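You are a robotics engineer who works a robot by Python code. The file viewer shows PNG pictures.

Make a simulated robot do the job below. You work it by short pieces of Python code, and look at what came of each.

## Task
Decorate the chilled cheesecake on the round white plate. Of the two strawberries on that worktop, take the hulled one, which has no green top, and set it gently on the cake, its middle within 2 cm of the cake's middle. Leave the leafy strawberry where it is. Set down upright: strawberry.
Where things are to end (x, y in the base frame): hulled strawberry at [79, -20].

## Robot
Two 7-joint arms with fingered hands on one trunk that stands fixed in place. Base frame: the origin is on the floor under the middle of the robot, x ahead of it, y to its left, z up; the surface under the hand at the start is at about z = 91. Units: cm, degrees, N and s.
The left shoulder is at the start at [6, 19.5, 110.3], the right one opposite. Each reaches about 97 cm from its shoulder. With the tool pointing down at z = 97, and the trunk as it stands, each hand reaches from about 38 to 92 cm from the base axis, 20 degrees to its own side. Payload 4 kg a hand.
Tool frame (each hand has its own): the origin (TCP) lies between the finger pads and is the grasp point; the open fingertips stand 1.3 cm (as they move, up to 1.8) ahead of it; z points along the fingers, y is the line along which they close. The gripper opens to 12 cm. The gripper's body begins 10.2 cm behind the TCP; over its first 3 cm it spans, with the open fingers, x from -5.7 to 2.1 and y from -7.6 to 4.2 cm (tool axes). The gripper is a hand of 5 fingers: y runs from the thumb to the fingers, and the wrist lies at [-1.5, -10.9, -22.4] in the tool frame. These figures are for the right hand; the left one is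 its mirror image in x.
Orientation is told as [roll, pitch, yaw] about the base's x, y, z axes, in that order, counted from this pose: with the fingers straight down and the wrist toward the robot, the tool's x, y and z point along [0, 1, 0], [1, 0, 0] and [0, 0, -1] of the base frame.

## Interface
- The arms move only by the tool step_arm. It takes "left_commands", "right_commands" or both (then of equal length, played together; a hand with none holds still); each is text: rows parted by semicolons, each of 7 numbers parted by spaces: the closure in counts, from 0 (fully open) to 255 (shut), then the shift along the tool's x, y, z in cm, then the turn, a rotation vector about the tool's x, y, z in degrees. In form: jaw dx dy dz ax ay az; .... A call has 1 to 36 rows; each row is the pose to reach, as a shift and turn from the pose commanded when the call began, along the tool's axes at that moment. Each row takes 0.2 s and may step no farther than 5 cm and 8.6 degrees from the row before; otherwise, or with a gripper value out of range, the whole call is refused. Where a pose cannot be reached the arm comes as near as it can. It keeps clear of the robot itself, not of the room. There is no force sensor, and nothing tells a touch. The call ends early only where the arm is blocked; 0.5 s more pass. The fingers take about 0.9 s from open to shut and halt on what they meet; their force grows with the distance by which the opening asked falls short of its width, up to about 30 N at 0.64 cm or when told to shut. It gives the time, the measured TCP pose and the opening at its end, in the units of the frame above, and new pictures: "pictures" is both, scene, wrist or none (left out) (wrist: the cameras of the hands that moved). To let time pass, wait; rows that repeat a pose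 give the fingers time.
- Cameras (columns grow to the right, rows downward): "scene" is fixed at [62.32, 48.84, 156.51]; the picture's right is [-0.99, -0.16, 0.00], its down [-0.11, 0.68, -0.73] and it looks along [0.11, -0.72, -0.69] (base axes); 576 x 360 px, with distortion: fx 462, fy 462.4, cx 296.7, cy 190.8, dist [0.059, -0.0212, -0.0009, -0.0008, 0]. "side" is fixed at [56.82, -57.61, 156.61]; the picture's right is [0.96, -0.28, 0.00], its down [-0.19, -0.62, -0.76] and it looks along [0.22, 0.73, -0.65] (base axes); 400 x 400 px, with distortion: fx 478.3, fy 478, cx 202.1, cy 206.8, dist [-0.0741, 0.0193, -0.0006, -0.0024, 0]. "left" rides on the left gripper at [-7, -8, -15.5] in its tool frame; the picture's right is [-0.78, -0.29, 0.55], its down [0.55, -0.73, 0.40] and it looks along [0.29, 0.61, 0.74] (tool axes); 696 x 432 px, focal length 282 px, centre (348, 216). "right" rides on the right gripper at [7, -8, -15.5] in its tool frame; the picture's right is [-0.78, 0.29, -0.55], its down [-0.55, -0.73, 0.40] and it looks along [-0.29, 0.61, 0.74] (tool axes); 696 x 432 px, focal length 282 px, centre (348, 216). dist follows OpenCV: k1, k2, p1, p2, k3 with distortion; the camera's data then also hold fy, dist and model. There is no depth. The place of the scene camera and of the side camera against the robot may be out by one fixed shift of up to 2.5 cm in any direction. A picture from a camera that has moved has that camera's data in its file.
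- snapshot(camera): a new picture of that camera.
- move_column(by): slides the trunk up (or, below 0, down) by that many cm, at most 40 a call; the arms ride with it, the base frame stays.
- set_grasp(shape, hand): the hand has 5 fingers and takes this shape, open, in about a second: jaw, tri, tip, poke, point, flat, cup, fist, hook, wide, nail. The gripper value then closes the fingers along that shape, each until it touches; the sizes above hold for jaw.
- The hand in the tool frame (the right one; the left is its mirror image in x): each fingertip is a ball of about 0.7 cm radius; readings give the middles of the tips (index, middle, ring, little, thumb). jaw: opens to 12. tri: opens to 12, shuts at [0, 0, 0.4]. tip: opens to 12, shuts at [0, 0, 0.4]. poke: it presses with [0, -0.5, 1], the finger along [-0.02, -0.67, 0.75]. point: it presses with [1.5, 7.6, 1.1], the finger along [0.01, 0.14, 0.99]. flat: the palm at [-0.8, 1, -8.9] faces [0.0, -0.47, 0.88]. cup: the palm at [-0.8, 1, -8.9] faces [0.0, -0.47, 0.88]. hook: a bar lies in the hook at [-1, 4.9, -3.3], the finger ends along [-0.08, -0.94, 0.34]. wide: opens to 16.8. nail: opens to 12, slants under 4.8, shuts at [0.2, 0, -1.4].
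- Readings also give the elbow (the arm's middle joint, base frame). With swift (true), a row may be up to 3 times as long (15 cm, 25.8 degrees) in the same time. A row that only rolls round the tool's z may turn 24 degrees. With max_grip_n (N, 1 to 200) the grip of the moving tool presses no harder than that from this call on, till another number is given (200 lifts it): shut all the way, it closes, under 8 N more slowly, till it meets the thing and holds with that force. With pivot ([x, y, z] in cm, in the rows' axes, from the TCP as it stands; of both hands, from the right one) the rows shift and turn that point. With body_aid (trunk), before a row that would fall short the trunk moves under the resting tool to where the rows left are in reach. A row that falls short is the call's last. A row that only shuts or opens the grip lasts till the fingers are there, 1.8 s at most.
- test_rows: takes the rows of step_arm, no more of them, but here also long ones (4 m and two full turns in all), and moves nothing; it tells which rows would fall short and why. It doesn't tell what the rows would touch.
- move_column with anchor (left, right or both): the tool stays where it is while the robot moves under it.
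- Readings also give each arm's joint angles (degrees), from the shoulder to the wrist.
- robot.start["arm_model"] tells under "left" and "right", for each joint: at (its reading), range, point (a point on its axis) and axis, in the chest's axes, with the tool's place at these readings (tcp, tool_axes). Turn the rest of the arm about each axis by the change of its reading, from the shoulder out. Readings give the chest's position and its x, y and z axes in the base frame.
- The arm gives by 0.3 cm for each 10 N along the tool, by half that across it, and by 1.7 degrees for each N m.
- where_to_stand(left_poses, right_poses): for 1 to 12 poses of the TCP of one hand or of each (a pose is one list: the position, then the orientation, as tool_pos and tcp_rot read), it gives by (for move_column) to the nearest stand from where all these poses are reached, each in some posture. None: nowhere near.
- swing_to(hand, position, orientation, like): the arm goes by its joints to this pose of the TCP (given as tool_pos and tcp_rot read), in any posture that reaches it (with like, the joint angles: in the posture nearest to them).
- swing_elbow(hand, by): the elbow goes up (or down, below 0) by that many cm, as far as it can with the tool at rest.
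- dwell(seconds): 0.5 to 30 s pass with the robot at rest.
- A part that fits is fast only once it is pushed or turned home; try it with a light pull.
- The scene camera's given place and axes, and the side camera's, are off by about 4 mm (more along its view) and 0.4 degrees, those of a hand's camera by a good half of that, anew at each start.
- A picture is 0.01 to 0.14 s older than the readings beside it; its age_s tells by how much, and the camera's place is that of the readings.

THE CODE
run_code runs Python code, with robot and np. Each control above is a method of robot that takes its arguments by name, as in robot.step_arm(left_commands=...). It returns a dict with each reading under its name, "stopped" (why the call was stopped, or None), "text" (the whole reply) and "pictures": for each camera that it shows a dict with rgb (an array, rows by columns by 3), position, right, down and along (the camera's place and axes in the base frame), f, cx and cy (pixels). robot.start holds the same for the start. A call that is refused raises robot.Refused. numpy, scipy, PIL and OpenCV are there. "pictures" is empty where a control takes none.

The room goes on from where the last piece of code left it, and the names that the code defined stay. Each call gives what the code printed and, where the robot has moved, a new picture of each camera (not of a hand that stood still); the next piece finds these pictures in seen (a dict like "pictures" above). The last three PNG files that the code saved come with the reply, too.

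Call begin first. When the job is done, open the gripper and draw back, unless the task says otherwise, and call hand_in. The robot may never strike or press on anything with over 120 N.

Request:
begin()

```text
The code runs in /workdir/runs/start0.
time: 0.0
left_tool_pos: [58.48, 16.91, 120.43]
left_tcp_rot: [0.0, 0.1, 0.1]
left_opening: 11.98
left_shape: jaw
left_fingertips: [[-0.61, 6.72, 0.46], [1.03, 6.71, 0.49], [2.83, 6.74, 0.02], [4.3, 6.9, -1.71], [-0.03, -6.71, 0.2]]
left_joint angles: [-21.5, 4.9, 1.4, 105.1, -41.5, 47.4, 38.8]
left_elbow: [12.29, 28.81, 143.86]
right_tool_pos: [65.18, -25.18, 113.23]
right_tcp_rot: [0.0, 0.1, -0.1]
right_opening: 12.0
right_shape: jaw
right_fingertips: [[0.62, 6.7, 0.53], [-1.09, 6.73, 0.52], [-2.78, 6.89, -0.01], [-4.39, 6.92, -1.81], [-0.01, -6.68, 0.22]]
right_joint angles: [-14.7, 14.8, -7.2, 98.3, -34.3, 35.6, 24.2]
right_elbow: [18.5, -28.15, 142.4]
trunk travel left (down, up): [-52.5, 6.5]
chest position: [0.25, 0.04, 110.27]
chest axes: [[1.0, 0.0, -0.0017], [0.0, 1.0, 0.0001], [0.0017, -0.0001, 1.0]]
at 0 s; pictures: scene, right, left, side
```

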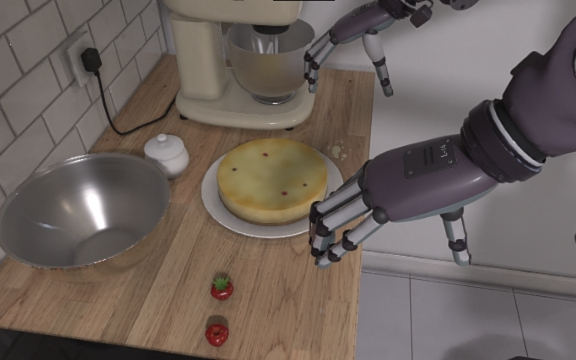

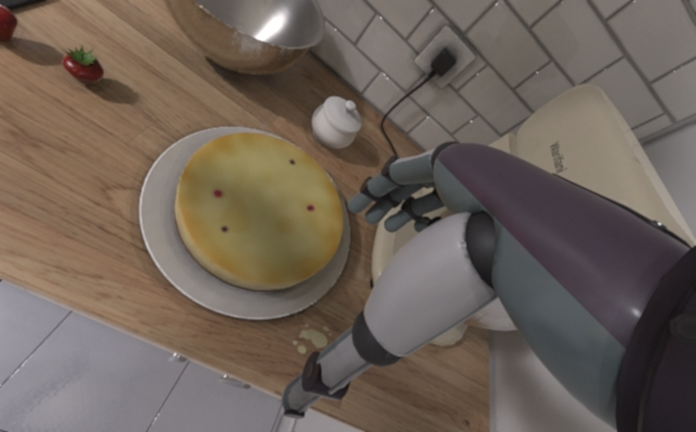

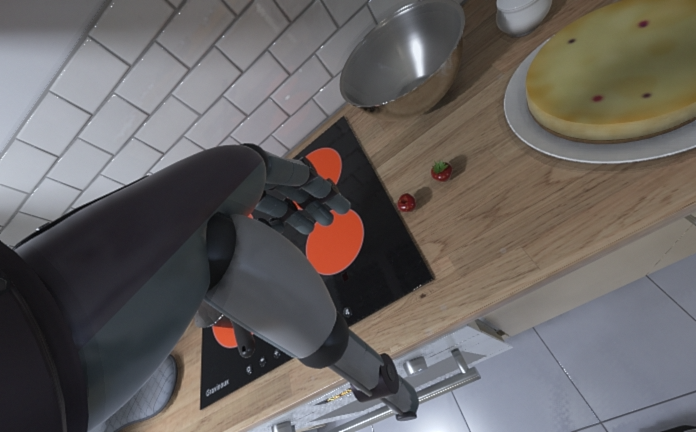

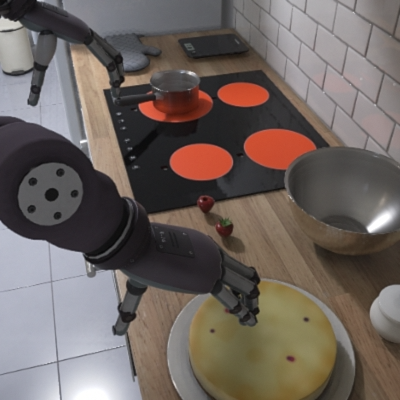

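```python
import numpy as np, cv2
from PIL import Image
S=robot.start
print(S.keys())
for k,p in S['pictures'].items():
    print(k,{a:(b if a!='rgb' else b.shape) for a,b in p.items()})
print(S['arm_model'])
def crop(p,box,s,name):
    im=Image.fromarray(p['rgb']).crop(box); im=im.resize((im.width*s,im.height*s),Image.BICUBIC); im.save(name)
crop(S['pictures']['scene'],(180,260,260,360),8,'a.png')
crop(S['pictures']['left'],(380,140,480,230),8,'b.png')
crop(S['pictures']['side'],(180,180,250,250),10,'c.png')
```

```text
dict_keys(['stopped', 'text', 'time', 'left_tool_pos', 'left_tcp_rot', 'left_opening', 'left_shape', 'left_fingertips', 'left_joint angles', 'left_elbow', 'right_tool_pos', 'right_tcp_rot', 'right_opening', 'right_shape', 'right_fingertips', 'right_joint angles', 'right_elbow', 'trunk travel left (down, up)', 'chest position', 'chest axes', 'pictures', 'arm_model'])
scene {'position': array([ 62.32,  48.84, 156.51]), 'right': array([-0.9874, -0.1581,  0.    ]), 'down': array([-0.1085,  0.6779, -0.7271]), 'along': array([ 0.1149, -0.7179, -0.6866]), 'f': 462.0, 'cx': 296.7, 'cy': 190.8, 'fy': 462.4, 'dist': array([ 0.059 , -0.0212, -0.0009, -0.0008,  0.    ]), 'model': 'radial', 'age_s': 0.132, 'rgb': (360, 576, 3)}
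right {'position': array([ 57.41, -18.25, 128.6 ]), 'right': array([ 0.2922, -0.7837,  0.5481]), 'down': array([-0.7357, -0.5504, -0.3948]), 'along': array([ 0.6111, -0.2879, -0.7374]), 'f': 282.0, 'cx': 348.0, 'cy': 216.0, 'age_s': 0.124, 'rgb': (432, 696, 3)}
left {'position': array([ 50.36,  10.02, 135.83]), 'right': array([-0.291 , -0.7854, -0.5464]), 'down': array([-0.7349,  0.5492, -0.398 ]), 'along': array([ 0.6126,  0.2857, -0.737 ]), 'f': 282.0, 'cx': 348.0, 'cy': 216.0, 'age_s': 0.128, 'rgb': (432, 696, 3)}
side {'position': array([ 56.82, -57.61, 156.61]), 'right': array([ 0.9586, -0.2849,  0.    ]), 'down': array([-0.1851, -0.623 , -0.76  ]), 'along': array([ 0.2165,  0.7285, -0.6499]), 'f': 478.3, 'cx': 202.1, 'cy': 206.8, 'fy': 478.0, 'dist': array([-0.0741,  0.0193, -0.0006, -0.0024,  0.    ]), 'model': 'radial', 'age_s': 0.113, 'rgb': (400, 400, 3)}
{'left': {'at': [-21.55, 4.86, 1.38, 105.05, -41.53, 47.43, 38.79], 'range': [[-129.0, 129.0], [-84.0, 118.0], [-147.0, 147.0], [2.0, 147.0], [-164.0, 164.0], [-115.0, 115.0], [-172.0, 172.0]], 'point': [[5.84, 13.78, -15.57], [5.81, 19.48, 0.04], [6.63, 22.78, 10.04], [11.99, 29.0, 33.6], [22.97, 24.53, 34.92], [47.04, 18.49, 32.73], [51.27, 18.49, 27.15]], 'axis': [[-0.0016, 0.343, 0.9393], [0.3678, 0.8737, -0.3184], [-0.0773, -0.3125, -0.9468], [0.3899, 0.8645, -0.3172], [-0.8661, 0.4613, 0.1927], [0.4994, 0.7795, 0.3782], [-0.6038, 0.0, 0.7972]], 'slides': [False, False, False, False, False, False, False], 'tcp': [57.96, 16.99, 10.39], 'tool_axes': [[0.0, 1.0, 0.0], [1.0, 0.0, 0.0024], [0.0024, 0.0, -1.0]]}, 'right': {'at': [-14.74, 14.79, -7.23, 98.32, -34.27, 35.64, 24.18], 'range': [[-129.0, 129.0], [-84.0, 118.0], [-147.0, 147.0], [2.0, 147.0], [-164.0, 164.0], [-115.0, 115.0], [-172.0, 172.0]], 'point':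 [[5.84, -13.75, -15.57], [5.81, -19.45, 0.04], [8.4, -22.31, 9.88], [18.07, -28.22, 32.11], [29.85, -26.41, 31.77], [53.97, -26.59, 25.52], [58.19, -26.59, 19.94]], 'axis': [[0.0016, 0.3428, -0.9394], [-0.2551, 0.9085, 0.3311], [0.2452, -0.2704, 0.931], [-0.1353, 0.9414, 0.3091], [0.9144, 0.2388, -0.3269], [-0.3266, 0.9122, -0.2474], [0.6038, 0.0, -0.7972]], 'slides': [False, False, False, False, False, False, False], 'tcp': [64.88, -25.09, 3.18], 'tool_axes': [[-0.0001, 1.0, -0.0001], [1.0, 0.0001, 0.0025], [0.0025, -0.0001, -1.0]]}}
at 0 s; pictures: a.png, b.png, c.png
```

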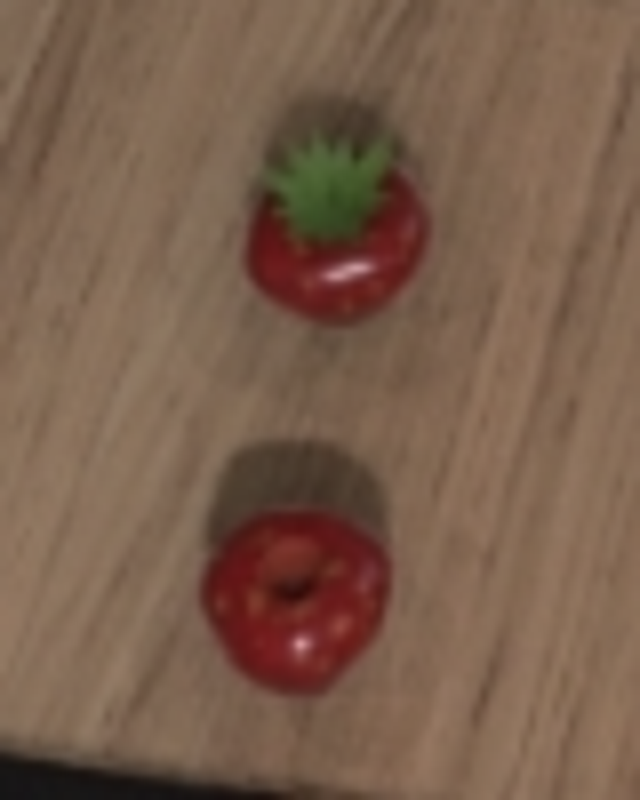

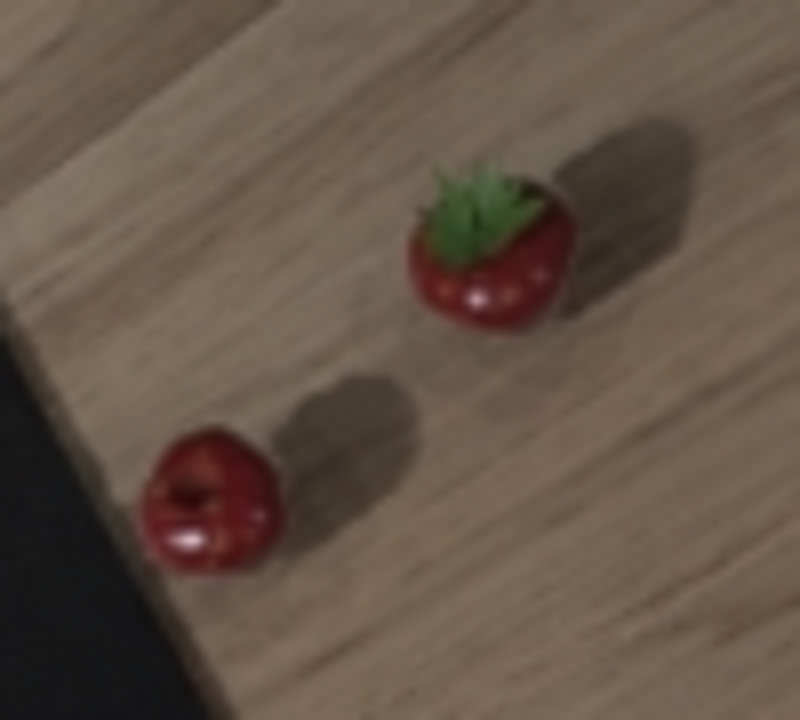

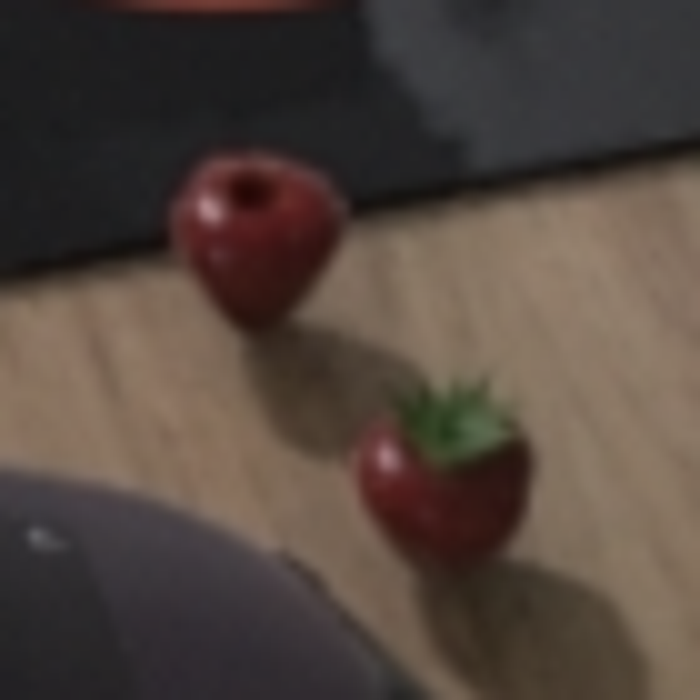

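```python
def ray(p,u,v):
    fy=p.get('fy',p['f'])
    if 'dist' in p:
        K=np.array([[p['f'],0,p['cx']],[0,fy,p['cy']],[0,0,1]])
        x,y=cv2.undistortPoints(np.array([[[u,v]]],float),K,np.array(p['dist']))[0,0]
    else:
        x,y=(u-p['cx'])/p['f'],(v-p['cy'])/fy
    d=x*np.array(p['right'])+y*np.array(p['down'])+np.array(p['along'])
    return np.array(p['position'],float),d/np.linalg.norm(d)
def proj(p,X):
    X=np.atleast_2d(np.array(X,float))-p['position']
    c=np.stack([X@p['right'],X@p['down'],X@p['along']],1)
    fy=p.get('fy',p['f'])
    K=np.array([[p['f'],0,p['cx']],[0,fy,p['cy']],[0,0,1]])
    return cv2.projectPoints(c,np.zeros(3),np.zeros(3),K,np.array(p.get('dist',np.zeros(5)),float))[0][:,0]
def tri(rs):
    A=np.zeros((3,3));b=np.zeros(3)
    for o,d in rs:
        M=np.eye(3)-np.outer(d,d);A+=M;b+=M@o
    X=np.linalg.solve(A,b)
    return X,[round(float(np.linalg.norm(np.cross(X-o,d))),2) for o,d in rs]
def onz(p,u,v,z):
    o,d=ray(p,u,v); return o+d*(z-o[2])/d[2]
P0=S['pictures']
print('hulled hole',tri([ray(P0['scene'],180+293/8-.5,260+575/8-.5),ray(P0['left'],380+190/8-.5,140+490/8-.5),ray(P0['side'],180+25-.5,180+18.8-.5)]))
print('hulled mid',tri([ray(P0['scene'],180+297/8-.5,260+600/8-.5),ray(P0['left'],380+212/8-.5,140+503/8-.5),ray(P0['side'],180+25.8-.5,180+23.5-.5)]))
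print('leafy',tri([ray(P0['scene'],180+338/8-.5,260+245/8-.5),ray(P0['left'],380+492/8-.5,140+255/8-.5),ray(P0['side'],180+44.4-.5,180+49-.5)]))
print('leafy',tri([ray(P0['left'],380+492/8-.5,140+255/8-.5),ray(P0['right'],83,67)]))
# dots on cake
dots={'A':dict(scene=(284.5,193.5),right=(217.5,193.5),left=(598,98.5)),'B':dict(scene=(304.5,185),right=(224.5,229.5),left=(647,95.5)),'C':dict(scene=(234.5,169.5),right=(292,162),left=(571.5,41.5),side=(306,320)),'D':dict(scene=(265,154.5),right=(310.5,208),left=(643,23.5),side=(290.5,358))}
for k,d in dots.items():
    print(k,tri([ray(P0[c],*uv) for c,uv in d.items()]), tri([ray(P0[c],*uv) for c,uv in d.items() if c in('left','right')]))
crop(P0['right'],(120,100,380,330),4,'a.png')
crop(P0['scene'],(190,120,360,250),6,'b.png')
crop(P0['left'],(480,0,696,180),4,'c.png')
```

```text
hulled hole (array([79.63227411, 15.23602717, 94.20770281]), [0.22, 0.7, 0.75])
hulled mid (array([79.77023559, 15.09028186, 93.05005705]), [0.21, 0.74, 0.77])
leafy (array([81.27402637,  7.09917968, 92.68784889]), [0.25, 0.85, 0.89])
leafy (array([82.1597032 ,  6.99660061, 92.94386238]), [0.02, 0.02])
A (array([ 75.21806521, -14.08175074,  95.78664364]), [0.63, 0.43, 0.2]) (array([ 75.51849738, -14.21690056,  95.85999234]), [0.12, 0.12])
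B (array([ 71.80371678, -17.18472203,  95.65063626]), [0.61, 0.4, 0.23]) (array([ 72.06117003, -17.30773604,  95.78116643]), [0.09, 0.09])
C (array([ 85.95548282, -19.25166974,  95.79373752]), [0.3, 0.75, 0.52, 1.07]) (array([ 86.82470943, -19.39337977,  95.75278773]), [0.12, 0.12])
D (array([ 80.83677289, -24.88168461,  95.90780453]), [0.35, 0.69, 0.57, 1.07]) (array([ 81.66549039, -25.13779155,  95.83287505]), [0.05, 0.05])
at 0 s; pictures: a.png, b.png, c.png
```

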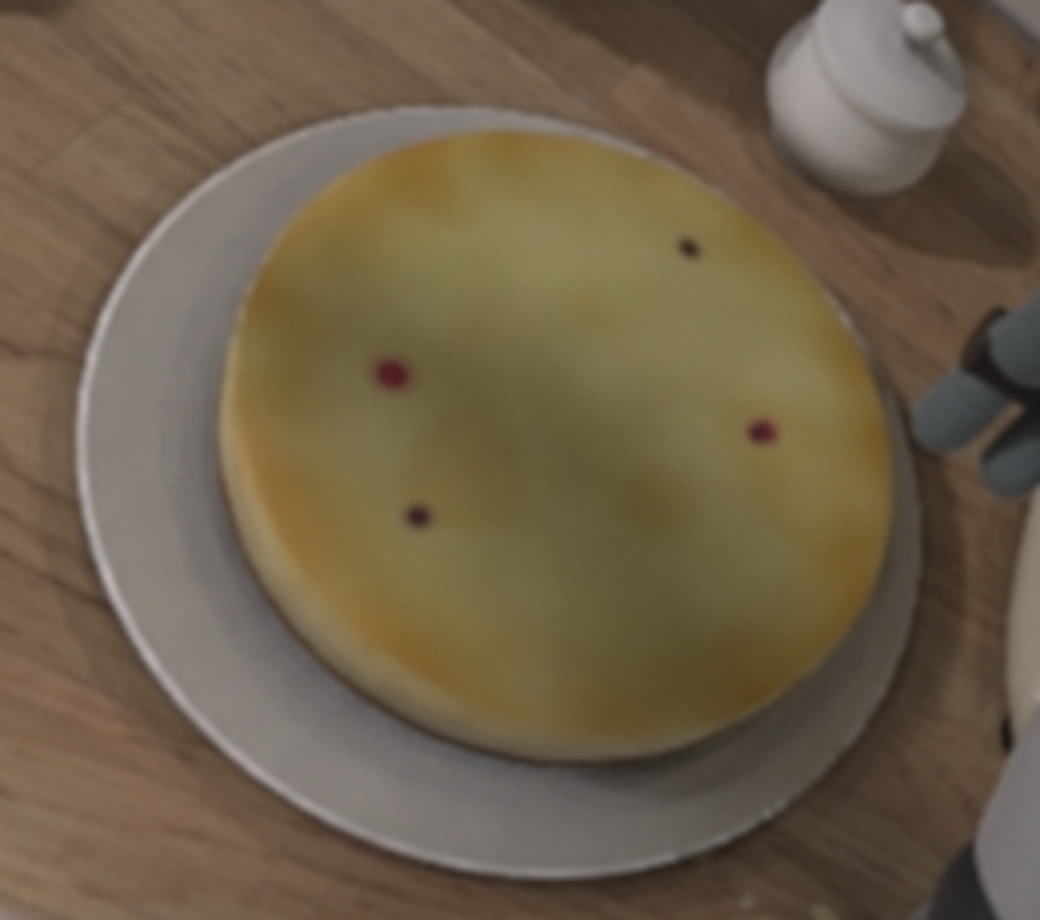

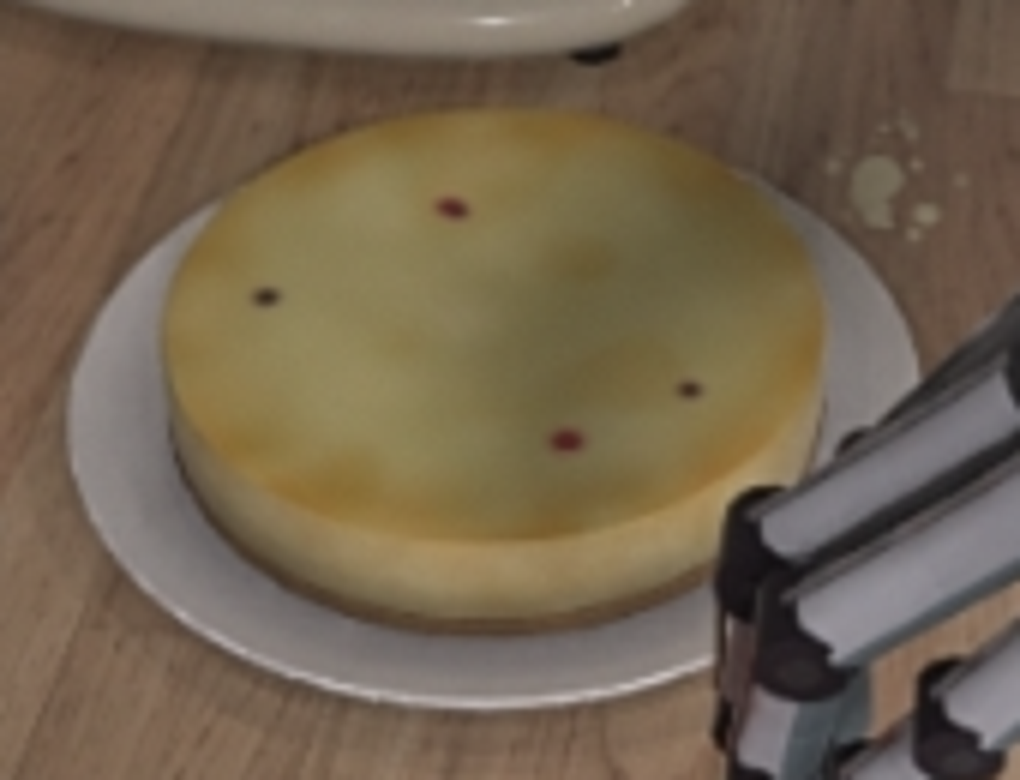

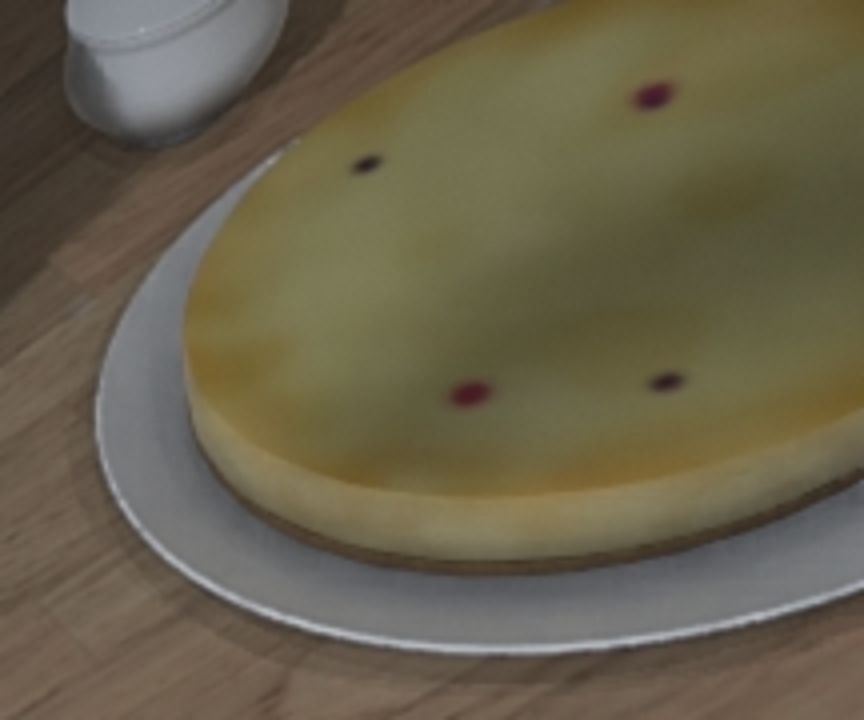

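```python
def fitc(pts):
    pts=np.array(pts)[:,:2];A=np.c_[2*pts,np.ones(len(pts))];b=(pts**2).sum(1)
    s=np.linalg.lstsq(A,b,rcond=None)[0];r=np.sqrt(s[2]+s[0]**2+s[1]**2)
    return s[:2].round(2),round(r,2),np.round(np.linalg.norm(pts-s[:2],axis=1)-r,2)
e=[(500,130),(400,148),(300,208),(245,305),(238,420),(290,550),(420,668),(600,733),(760,705),(860,600),(893,480),(860,350),(760,222),(640,155)]
print('cake R',fitc([onz(P0['right'],120+u/4-.5,100+v/4-.5,95.8) for u,v in e]))
e=[(500,108),(350,133),(230,195),(165,320),(220,450),(340,520),(480,542),(650,512),(780,430),(827,320),(780,205),(650,128)]
print('cake scene',fitc([onz(P0['scene'],190+u/6-.5,120+v/6-.5,95.8) for u,v in e]))
# bowl rim
for z in (100,102,104):
    print(z,fitc([onz(P0['scene'],u,v,z) for u,v in [(100,153),(150,162),(171,190),(150,232),(100,262),(50,268),(5,245),(0,210),(40,170)]])[:2],
      fitc([onz(P0['side'],u,v,z) for u,v in [(285,178),(300,156),(345,147),(390,157),(310,214),(370,234),(398,232)]])[:2])
print('hob corners',tri([ray(P0['left'],435,279),ray(P0['side'],137,216)]),onz(P0['left'],435,279,91.3),onz(P0['left'],344,116,91.3))
print('hot zone',onz(P0['left'],335,241,91.3),onz(P0['side'],201,162,91.3),onz(P0['left'],363,228,91.3))
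print('sugar',tri([ray(P0['scene'],162,137),ray(P0['right'],350,105)]))
print('mixer base', onz(P0['scene'],290,128,91), onz(P0['scene'],185,120,91))
for yaw in (0,-15,-30,-45):
  for pitch in (0,-10,-20):
    r=robot.where_to_stand(left_poses=[[80.3,15,93.3,0,pitch,yaw],[79,-20,98.3,0,pitch,yaw],[79,-20,106,0,pitch,yaw]])
    print(yaw,pitch,r['text'] if 'text' in r else r)
```

```text
cake R (array([ 79.28, -20.18]), np.float64(11.04), array([-0.05, -0.03,  0.07,  0.04,  0.03,  0.  , -0.15,  0.04,  0.13,
       -0.12,  0.03, -0.01,  0.08, -0.06]))
cake scene (array([ 78.26, -19.74]), np.float64(11.02), array([-0.09, -0.05,  0.17, -0.03, -0.06, -0.01,  0.01, -0.02,  0.04,
        0.01,  0.02, -0.01]))
100 (array([106.67,  -1.63]), np.float64(13.81)) (array([106.21,   3.43]), np.float64(13.67))
102 (array([105.1 ,   0.16]), np.float64(13.32)) (array([104.47,   1.27]), np.float64(13.19))
104 (array([103.53,   1.95]), np.float64(12.83)) (array([102.72,  -0.88]), np.float64(12.71))
hob corners (array([65.66875562, 17.26255093, 91.16292865]), [0.77, 0.77]) [66.41896374 17.45697339 91.3       ] [116.78839253  17.74979522  91.3       ]
hot zone [83.78985958 32.10897739 91.3       ] [82.96842579 31.28175714 91.3       ] [82.54039991 25.22125768 91.3       ]
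sugar (array([101.37428841, -21.88040788, 100.08334337]), [0.33, 0.33])
mixer base [ 78.35214723 -41.13034172  91.        ] [104.27390994 -40.23645433  91.        ]
0 0 by: None
0 -10 by: None
0 -20 by: 0.0
-15 0 by: None
-15 -10 by: None
-15 -20 by: 0.0
-30 0 by: None
-30 -10 by: None
-30 -20 by: 0.0
-45 0 by: None
-45 -10 by: None
-45 -20 by: 0.0
at 0 s; pictures: scene, side
```

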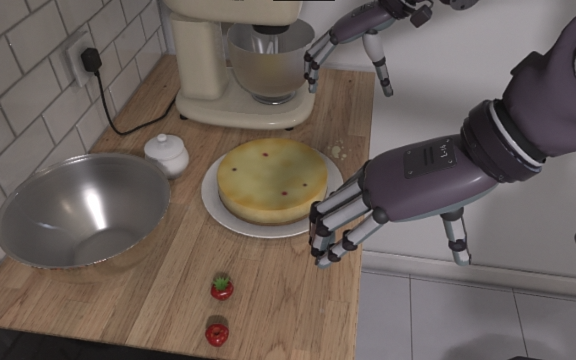

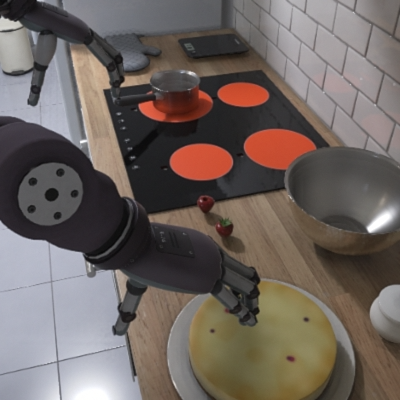

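```python
from scipy.spatial.transform import Rotation as Rot
R0=np.array([[0,1,0],[1,0,0],[0,0,-1.]]).T
def Rm(rpy): return Rot.from_euler('xyz',rpy,degrees=True).as_matrix()@R0
def rpy(R): return Rot.from_matrix(R@R0.T).as_euler('xyz',degrees=True)
for hand,sg in (('left',-1),('right',1)):
  for nm,pp in (('pick',[[80.3,15,93.3],[80.3,15,103]]),('place',[[79.2,-20.1,98.0],[79.2,-20.1,105]])):
    for roll in (0,10,15,20,30):
        out=[]
        for yaw in (-30,-15,0,15,30,45):
            y=-sg*yaw
            r=robot.where_to_stand(**{hand+'_poses':[p+[sg*roll,0,y] for p in pp]})
            out.append((y,r.get('by')))
        print(hand,nm,sg*roll,out)
```

```text
left pick 0 [(-30, 0.0), (-15, 0.0), (0, 0.0), (15, 0.0), (30, 0.0), (45, 0.0)]
left pick -10 [(-30, None), (-15, 0.0), (0, 0.0), (15, 0.0), (30, 0.0), (45, 0.0)]
left pick -15 [(-30, None), (-15, 0.0), (0, 0.0), (15, 0.0), (30, 0.0), (45, 0.0)]
left pick -20 [(-30, None), (-15, 0.0), (0, 0.0), (15, 0.0), (30, 0.0), (45, 0.0)]
left pick -30 [(-30, None), (-15, None), (0, 0.0), (15, 0.0), (30, 0.0), (45, 0.0)]
left place 0 [(-30, None), (-15, None), (0, None), (15, None), (30, None), (45, None)]
left place -10 [(-30, None), (-15, None), (0, None), (15, None), (30, None), (45, None)]
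left place -15 [(-30, None), (-15, None), (0, None), (15, None), (30, None), (45, None)]
left place -20 [(-30, None), (-15, None), (0, None), (15, None), (30, None), (45, None)]
left place -30 [(-30, None), (-15, None), (0, None), (15, 0.0), (30, 0.0), (45, None)]
right pick 0 [(30, None), (15, None), (0, None), (-15, None), (-30, None), (-45, None)]
right pick 10 [(30, None), (15, None), (0, None), (-15, None), (-30, None), (-45, None)]
right pick 15 [(30, None), (15, None), (0, None), (-15, None), (-30, None), (-45, None)]
right pick 20 [(30, None), (15, None), (0, None), (-15, None), (-30, None), (-45, None)]
right pick 30 [(30, None), (15, None), (0, 0.0), (-15, 0.0), (-30, 0.0), (-45, None)]
right place 0 [(30, 0.0), (15, 0.0), (0, 0.0), (-15, 0.0), (-30, 0.0), (-45, 0.0)]
right place 10 [(30, None), (15, 0.0), (0, 0.0), (-15, 0.0), (-30, 0.0), (-45, 0.0)]
right place 15 [(30, None), (15, 0.0), (0, 0.0), (-15, 0.0), (-30, 0.0), (-45, 0.0)]
right place 20 [(30, None), (15, 0.0), (0, 0.0), (-15, 0.0), (-30, 0.0), (-45, 0.0)]
right place 30 [(30, None), (15, None), (0, 0.0), (-15, 0.0), (-30, 0.0), (-45, 0.0)]
at 0 s; pictures: scene, side
```

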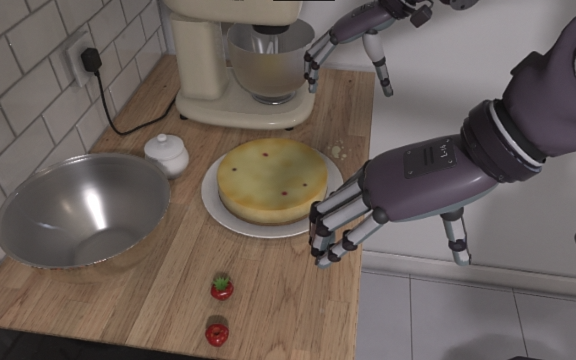

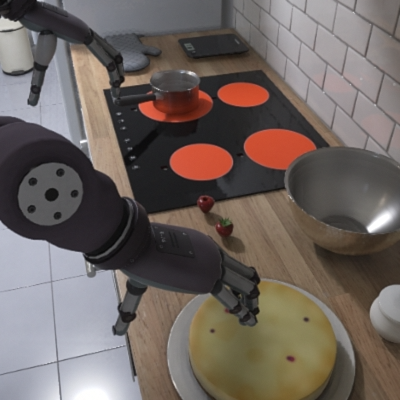

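```python
for pitch in (0,-5,-8,-12,-15):
    for roll in (0,-10,-15,-20,-25,-30):
        out=[]
        for yaw in (-30,-15,0,15,30):
            r=robot.where_to_stand(left_poses=[[79.2,-20.1,98.0,roll,pitch,yaw],[79.2,-20.1,102,roll,pitch,yaw]])
            if r.get('by') is not None: out.append((yaw,r.get('by')))
        print(pitch,roll,out)
r=robot.set_grasp(shape='tri',hand='left');print(r['text'])
```

```text
0 0 []
0 -10 []
0 -15 []
0 -20 []
0 -25 []
0 -30 [(15, 0.0), (30, 0.0)]
-5 0 []
-5 -10 []
-5 -15 []
-5 -20 []
-5 -25 [(0, 0.0), (15, 0.0), (30, 0.0)]
-5 -30 [(0, 0.0), (15, 0.0), (30, 0.0)]
-8 0 []
-8 -10 []
-8 -15 [(0, 0.0)]
-8 -20 [(0, 0.0), (15, 0.0)]
-8 -25 [(0, 0.0), (15, 0.0), (30, 0.0)]
-8 -30 [(-15, 0.0), (0, 0.0), (15, 0.0), (30, 0.0)]
-12 0 []
-12 -10 [(-15, 0.0), (0, 0.0)]
-12 -15 [(-15, 0.0), (0, 0.0), (15, 0.0)]
-12 -20 [(-15, 0.0), (0, 0.0), (15, 0.0)]
-12 -25 [(-15, 0.0), (0, 0.0), (15, 0.0), (30, 0.0)]
-12 -30 [(-15, 0.0), (0, 0.0), (15, 0.0), (30, 0.0)]
-15 0 [(-30, 0.0), (-15, 0.0)]
-15 -10 [(-30, 0.0), (-15, 0.0), (0, 0.0)]
-15 -15 [(-30, 0.0), (-15, 0.0), (0, 0.0), (15, 0.0)]
-15 -20 [(-15, 0.0), (0, 0.0), (15, 0.0)]
-15 -25 [(-15, 0.0), (0, 0.0), (15, 0.0), (30, 0.0)]
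-15 -30 [(-15, 0.0), (0, 0.0), (15, 0.0), (30, 0.0)]
time: 0.9
left_tool_pos: [58.5, 16.88, 120.45]
left_tcp_rot: [0.0, 0.1, 0.1]
left_opening: 11.98
left_shape: tri
left_fingertips: [[-0.88, 6.69, 0.48], [0.91, 6.72, 0.52], [2.37, -1.11, -5.88], [3.92, -1.19, -6.75], [0.06, -6.7, 0.01]]
left_joint angles: [-21.6, 4.9, 1.4, 104.9, -41.5, 47.5, 38.8]
left_elbow: [12.35, 29.0, 144.04]
right_tool_pos: [65.2, -25.21, 113.24]
right_tcp_rot: [0.0, 0.1, -0.1]
right_opening: 12.0
right_shape: jaw
right_fingertips: [[0.62, 6.7, 0.53], [-1.09, 6.73, 0.52], [-2.78, 6.89, -0.01], [-4.39, 6.92, -1.81], [-0.01, -6.68, 0.22]]
right_joint angles: [-14.7, 14.8, -7.2, 98.2, -34.1, 35.8, 24.0]
right_elbow: [18.5, -28.15, 142.4]
trunk travel left (down, up): [-52.5, 6.5]
chest position: [0.25, 0.04, 110.27]
chest axes: [[1.0, 0.0, -0.0017], [0.0, 1.0, 0.0001], [0.0017, -0.0001, 1.0]]
at 1 s; pictures: scene, side
```

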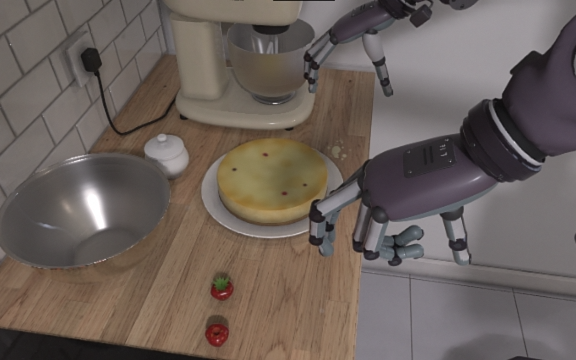

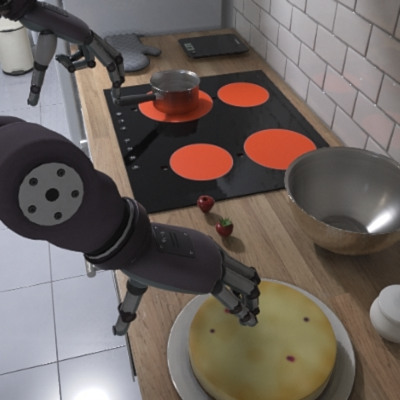

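```python
last=r
JAW={'left':0,'right':0}
def pose(h,r=None):
    r=r or last
    return np.array(r[h+'_tool_pos'],float),Rm(r[h+'_tcp_rot'])
def rows_to(h,pos,ang=None,jaw=None,step=2.5,astep=5,hold=0,n=None):
    p,R=pose(h)
    Rt=R if ang is None else Rm(ang)
    d=R.T@(np.array(pos,float)-p)
    rv=Rot.from_matrix(R.T@Rt).as_rotvec(degrees=True)
    j=JAW[h] if jaw is None else jaw
    if n is None: n=max(1,int(np.ceil(max(np.linalg.norm(d)/step,np.linalg.norm(rv)/astep))))
    rows=[[j,*(d*(i+1)/n),*(rv*(i+1)/n)] for i in range(n)]
    rows+= [rows[-1]]*hold
    return rows
def fmt(rows): return '; '.join(' '.join([str(int(r[0]))]+['%.3f'%x for x in r[1:]]) for r in rows)
def show(h):
    print(h,'t',last['time'],'pos',last[h+'_tool_pos'],'rot',last[h+'_tcp_rot'],'open',last[h+'_opening'],'stopped',last['stopped'],'elbow',last[h+'_elbow'],'chest',last['chest position'])
def go(h,pos,ang=None,jaw=None,step=2.5,astep=5,hold=0,n=None,**kw):
    global last
    rows=rows_to(h,pos,ang,jaw,step,astep,hold,n)
    last=robot.step_arm(**{h+'_commands':fmt(rows)},**kw)
    JAW[h]=rows[-1][0]
    show(h)
    return last
def grip(h,j,n=1,**kw):
    global last
    last=robot.step_arm(**{h+'_commands':fmt([[j,0,0,0,0,0,0]]*n)},**kw)
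    JAW[h]=j; show(h); print('  tips',last[h+'_fingertips'])
def tips(h):
    p,R=pose(h); return (np.array(last[h+'_fingertips'])@R.T+p).round(2)
for j in (190,175,150,130):
    grip('left',j,2)
```

```text
left t 4.0 pos [58.26, 17.07, 120.58] rot [0.0, 0.1, 0.1] open 3.01 stopped None elbow [12.3, 28.88, 143.93] chest [0.25, 0.04, 110.27]
  tips [[-0.88, 2.23, 0.5], [0.86, 2.28, 0.5], [2.44, -0.99, -6.55], [3.79, -0.96, -7.33], [-0.04, -2.35, 0.43]]
left t 4.8 pos [58.22, 17.09, 120.58] rot [0.0, 0.1, 0.1] open 3.66 stopped None elbow [12.1, 29.07, 144.08] chest [0.25, 0.04, 110.27]
  tips [[-0.87, 2.55, 0.42], [0.88, 2.5, 0.48], [2.44, -0.99, -6.55], [3.79, -0.96, -7.33], [0.0, -2.72, 0.38]]
left t 5.7 pos [58.22, 17.09, 120.58] rot [0.0, 0.1, 0.1] open 4.85 stopped None elbow [12.1, 29.07, 144.08] chest [0.25, 0.04, 110.27]
  tips [[-0.88, 3.24, 0.46], [0.87, 3.11, 0.54], [2.44, -0.99, -6.55], [3.79, -0.96, -7.33], [0.05, -3.27, 0.39]]
left t 6.5 pos [58.22, 17.09, 120.58] rot [0.0, 0.1, 0.1] open 5.87 stopped None elbow [12.1, 29.07, 144.08] chest [0.25, 0.04, 110.27]
  tips [[-0.87, 3.57, 0.54], [0.91, 3.58, 0.46], [2.44, -0.99, -6.55], [3.79, -0.96, -7.33], [0.03, -3.69, 0.42]]
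at 6 s; pictures: scene, left, side
```

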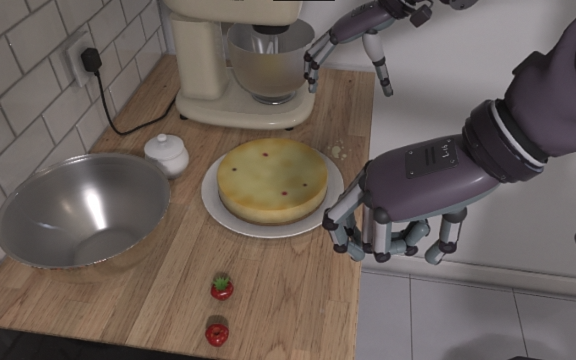

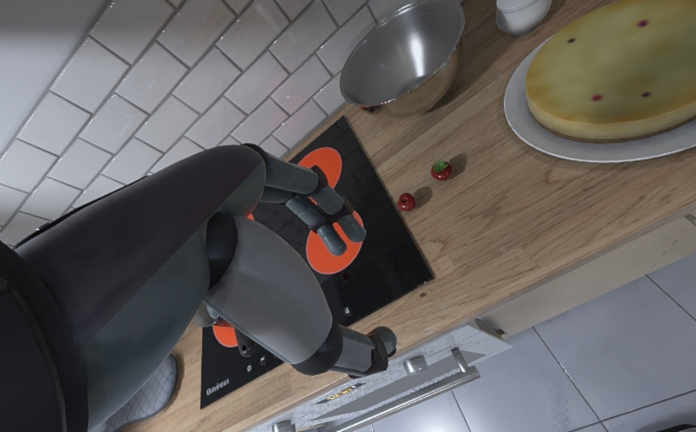

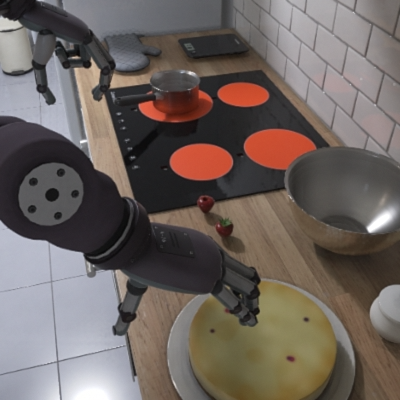

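```python
views=[]
r=go('left',[72,17,110],[0,0,0],pictures='wrist'); views.append(r['pictures']['left'])
r=go('left',[79,16,103],[-10,-12,0],pictures='wrist'); views.append(r['pictures']['left'])
for i,p in enumerate(views):
    u,v=proj(p,[80.3,15,93])[0]; print(u,v,p['position'])
    u,v=int(u),int(v)
    crop(p,(u-50,v-50,u+50,v+50),8,'ab'[i]+'.png')
```

```text
left t 8.6 pos [72.19, 16.9, 109.95] rot [0.0, 0.2, 0.1] open 5.87 stopped None elbow [25.75, 24.75, 139.39] chest [0.29, 0.03, 110.27]
left t 9.9 pos [78.76, 15.94, 103.2] rot [-10.1, -12.4, -0.2] open 5.92 stopped None elbow [29.54, 23.39, 136.38] chest [0.34, -0.0, 110.22]
419.5695569279907 245.81027926516708 [ 64.15   9.89 125.37]
411.84804080572735 315.70352676738787 [ 67.4   11.82 117.53]
at 10 s; pictures: scene, left, side, a.png, b.png
```

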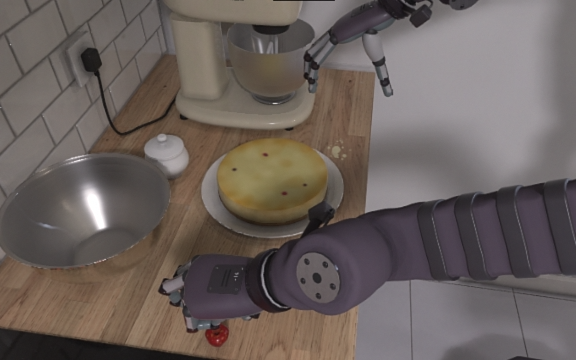

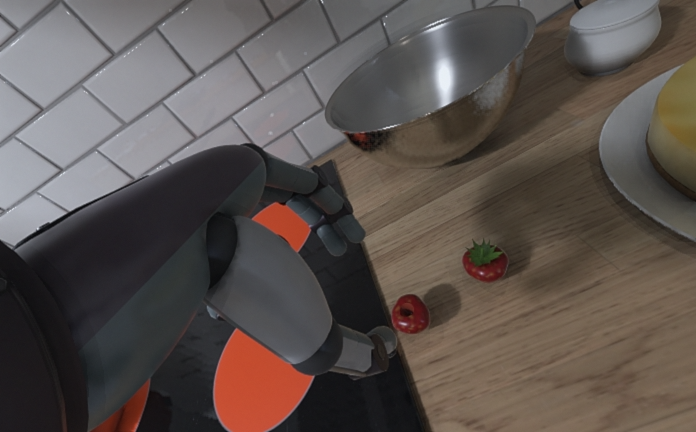

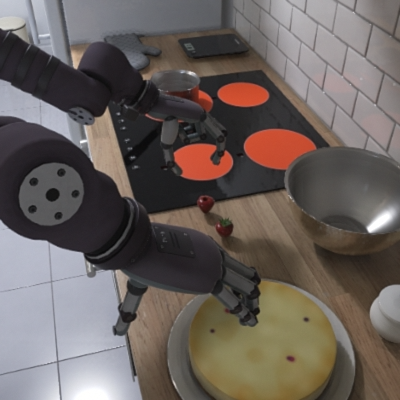

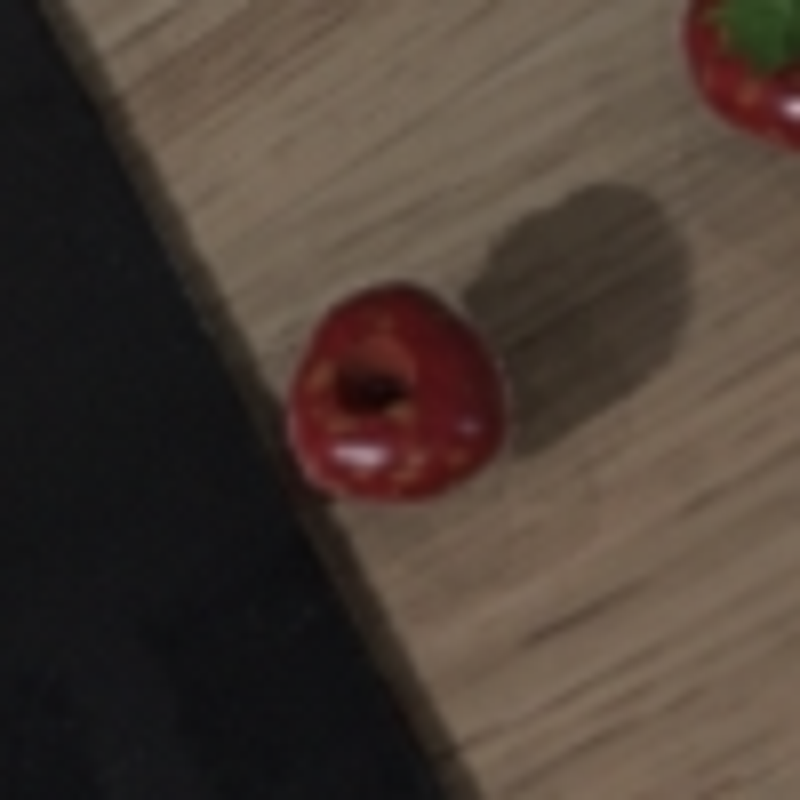

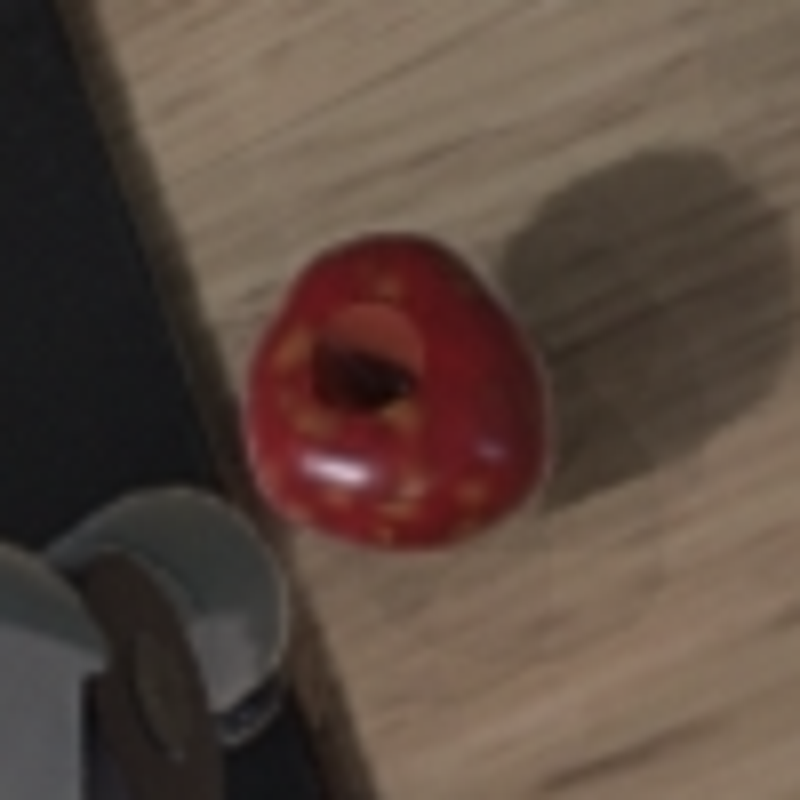

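```python
r=go('left',[86,19,105],[0,-12,0],pictures='wrist'); views.append(r['pictures']['left'])
r=go('left',[79,22,107],[0,-12,-35],pictures='wrist'); views.append(r['pictures']['left'])
for i,p in enumerate(views[2:]):
    u,v=proj(p,[80.3,15,93])[0]; print(u,v,p['position'])
    u,v=int(u),int(v)
    crop(p,(u-50,v-50,u+50,v+50),8,'ab'[i]+'.png')
for pos,ang in (([58,-14,104],[0,-50,35]),([60,-28,104],[0,-50,15])):
    rows=rows_to('right',pos,ang)
    print(len(rows),robot.test_rows(right_commands=fmt(rows))['text'])
```

```text
left t 11.3 pos [86.25, 18.88, 104.87] rot [0.0, -11.4, 0.0] open 5.92 stopped None elbow [34.94, 22.7, 131.01] chest [0.37, -0.0, 110.22]
left t 13.5 pos [78.88, 22.21, 107.03] rot [0.5, -12.3, -35.2] open 5.92 stopped None elbow [30.69, 35.77, 130.05] chest [0.36, 0.04, 110.22]
516.8021252994167 386.5554301958949 [ 75.25  12.04 118.51]
467.5050304602948 270.36599161684296 [ 65.74  22.72 120.38]
13 every row is in reach
right fingertips at the last pose, as now bent (base frame): [[61.4, -10.8, 108.9], [62.4, -12.1, 108.9], [63.1, -13.7, 109.3], [62.9, -15.7, 110.5], [54.6, -16.3, 98.8]]
11 every row is in reach
right fingertips at the last pose, as now bent (base frame): [[64.3, -26.1, 108.9], [64.8, -27.8, 108.9], [64.9, -29.5, 109.3], [64.0, -31.3, 110.5], [56.0, -29.0, 98.8]]
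at 14 s; pictures: scene, left, side, a.png, b.png
```

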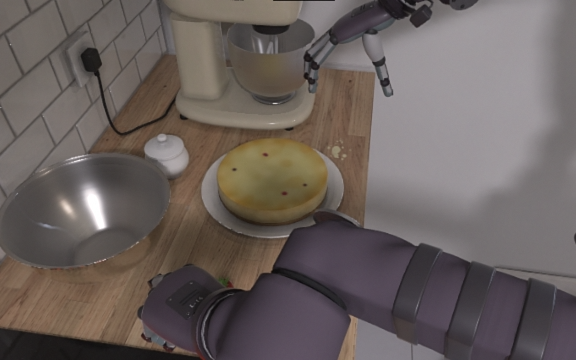

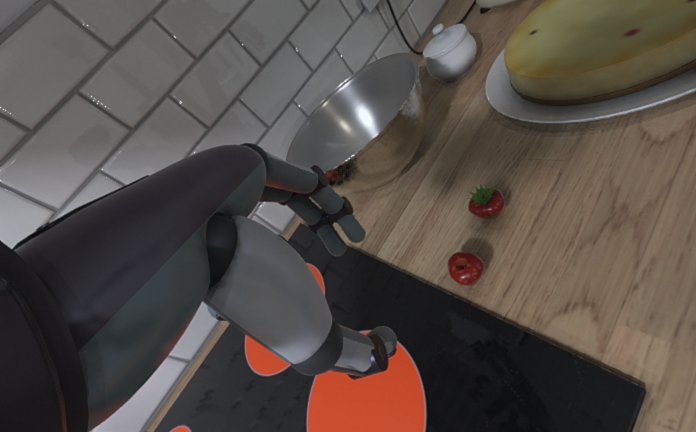

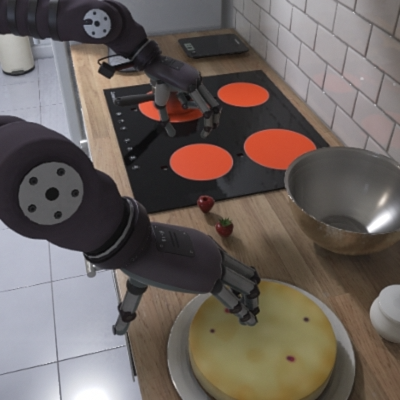

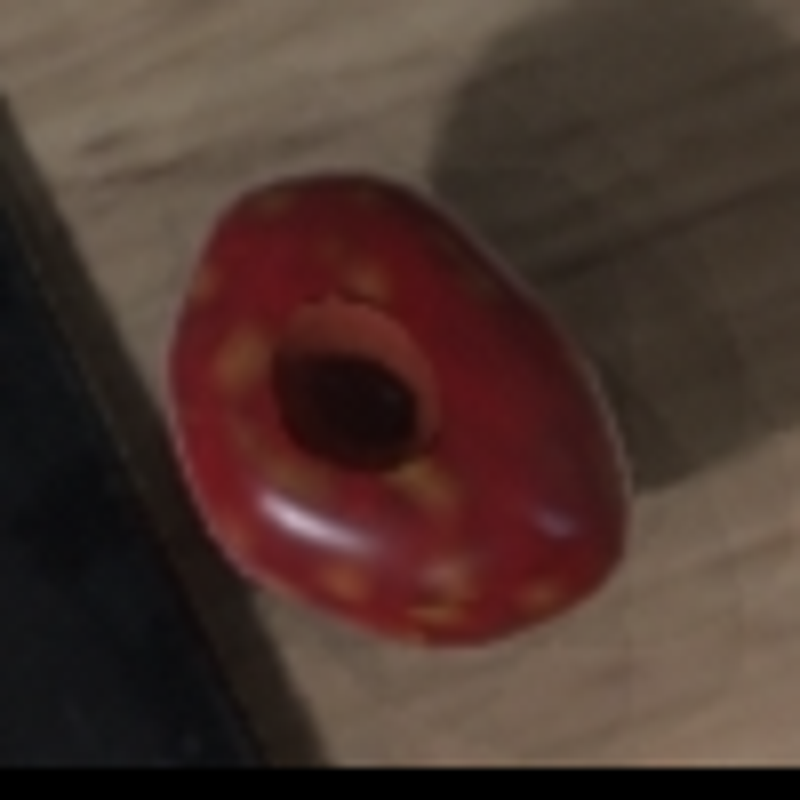

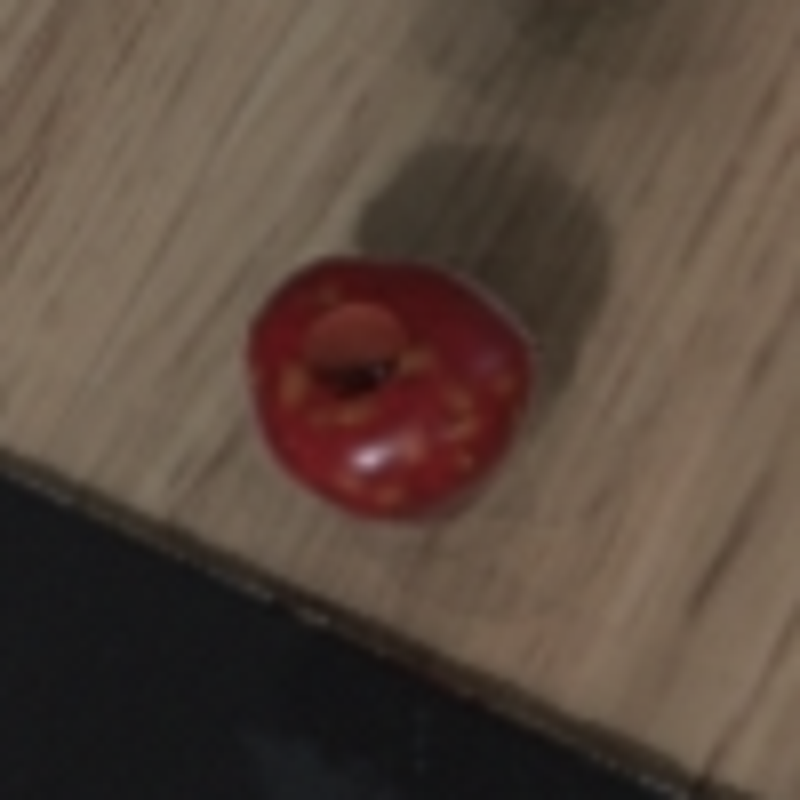

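```python
r=go('left',[77,20,109],[0,-12,-10])
r=go('right',[60,-18,110],[0,-45,10],jaw=200)
rows=rows_to('right',[69,0,100],[0,-50,15]);print(robot.test_rows(right_commands=fmt(rows))['text'])
r=go('right',[68,-1,101],[0,-50,15],pictures='wrist');p=r['pictures']['right'];views.append(p)
u,v=proj(p,[80.3,15,93])[0]; print(u,v,p['position'])
u,v=int(u),int(v)
crop(p,(u-50,v-50,u+50,v+50),8,'a.png')
```

```text
left t 15.4 pos [76.94, 19.97, 108.77] rot [-0.1, -12.0, -9.9] open 5.92 stopped None elbow [26.73, 28.33, 137.78] chest [0.24, 0.05, 110.32]
right t 20.1 pos [59.98, -17.94, 109.97] rot [0.1, -45.0, 9.8] open 2.38 stopped None elbow [12.04, -24.81, 144.66] chest [0.12, 0.04, 110.31]
every row is in reach
right fingertips at the last pose, as now bent (base frame): [[70.3, 1.1, 101.3], [70.8, -0.6, 101.3], [70.9, -2.2, 101.7], [70.3, -3.9, 102.8], [67.9, -0.2, 98.2]]
right t 22.6 pos [68.16, -0.98, 100.78] rot [-0.1, -50.1, 15.3] open 2.38 stopped None elbow [25.05, -5.91, 137.05] chest [0.22, 0.01, 110.19]
174.09189609417277 226.32335379719578 [ 49.8    1.28 104.7 ]
at 23 s; pictures: scene, right, left, side, a.png
```

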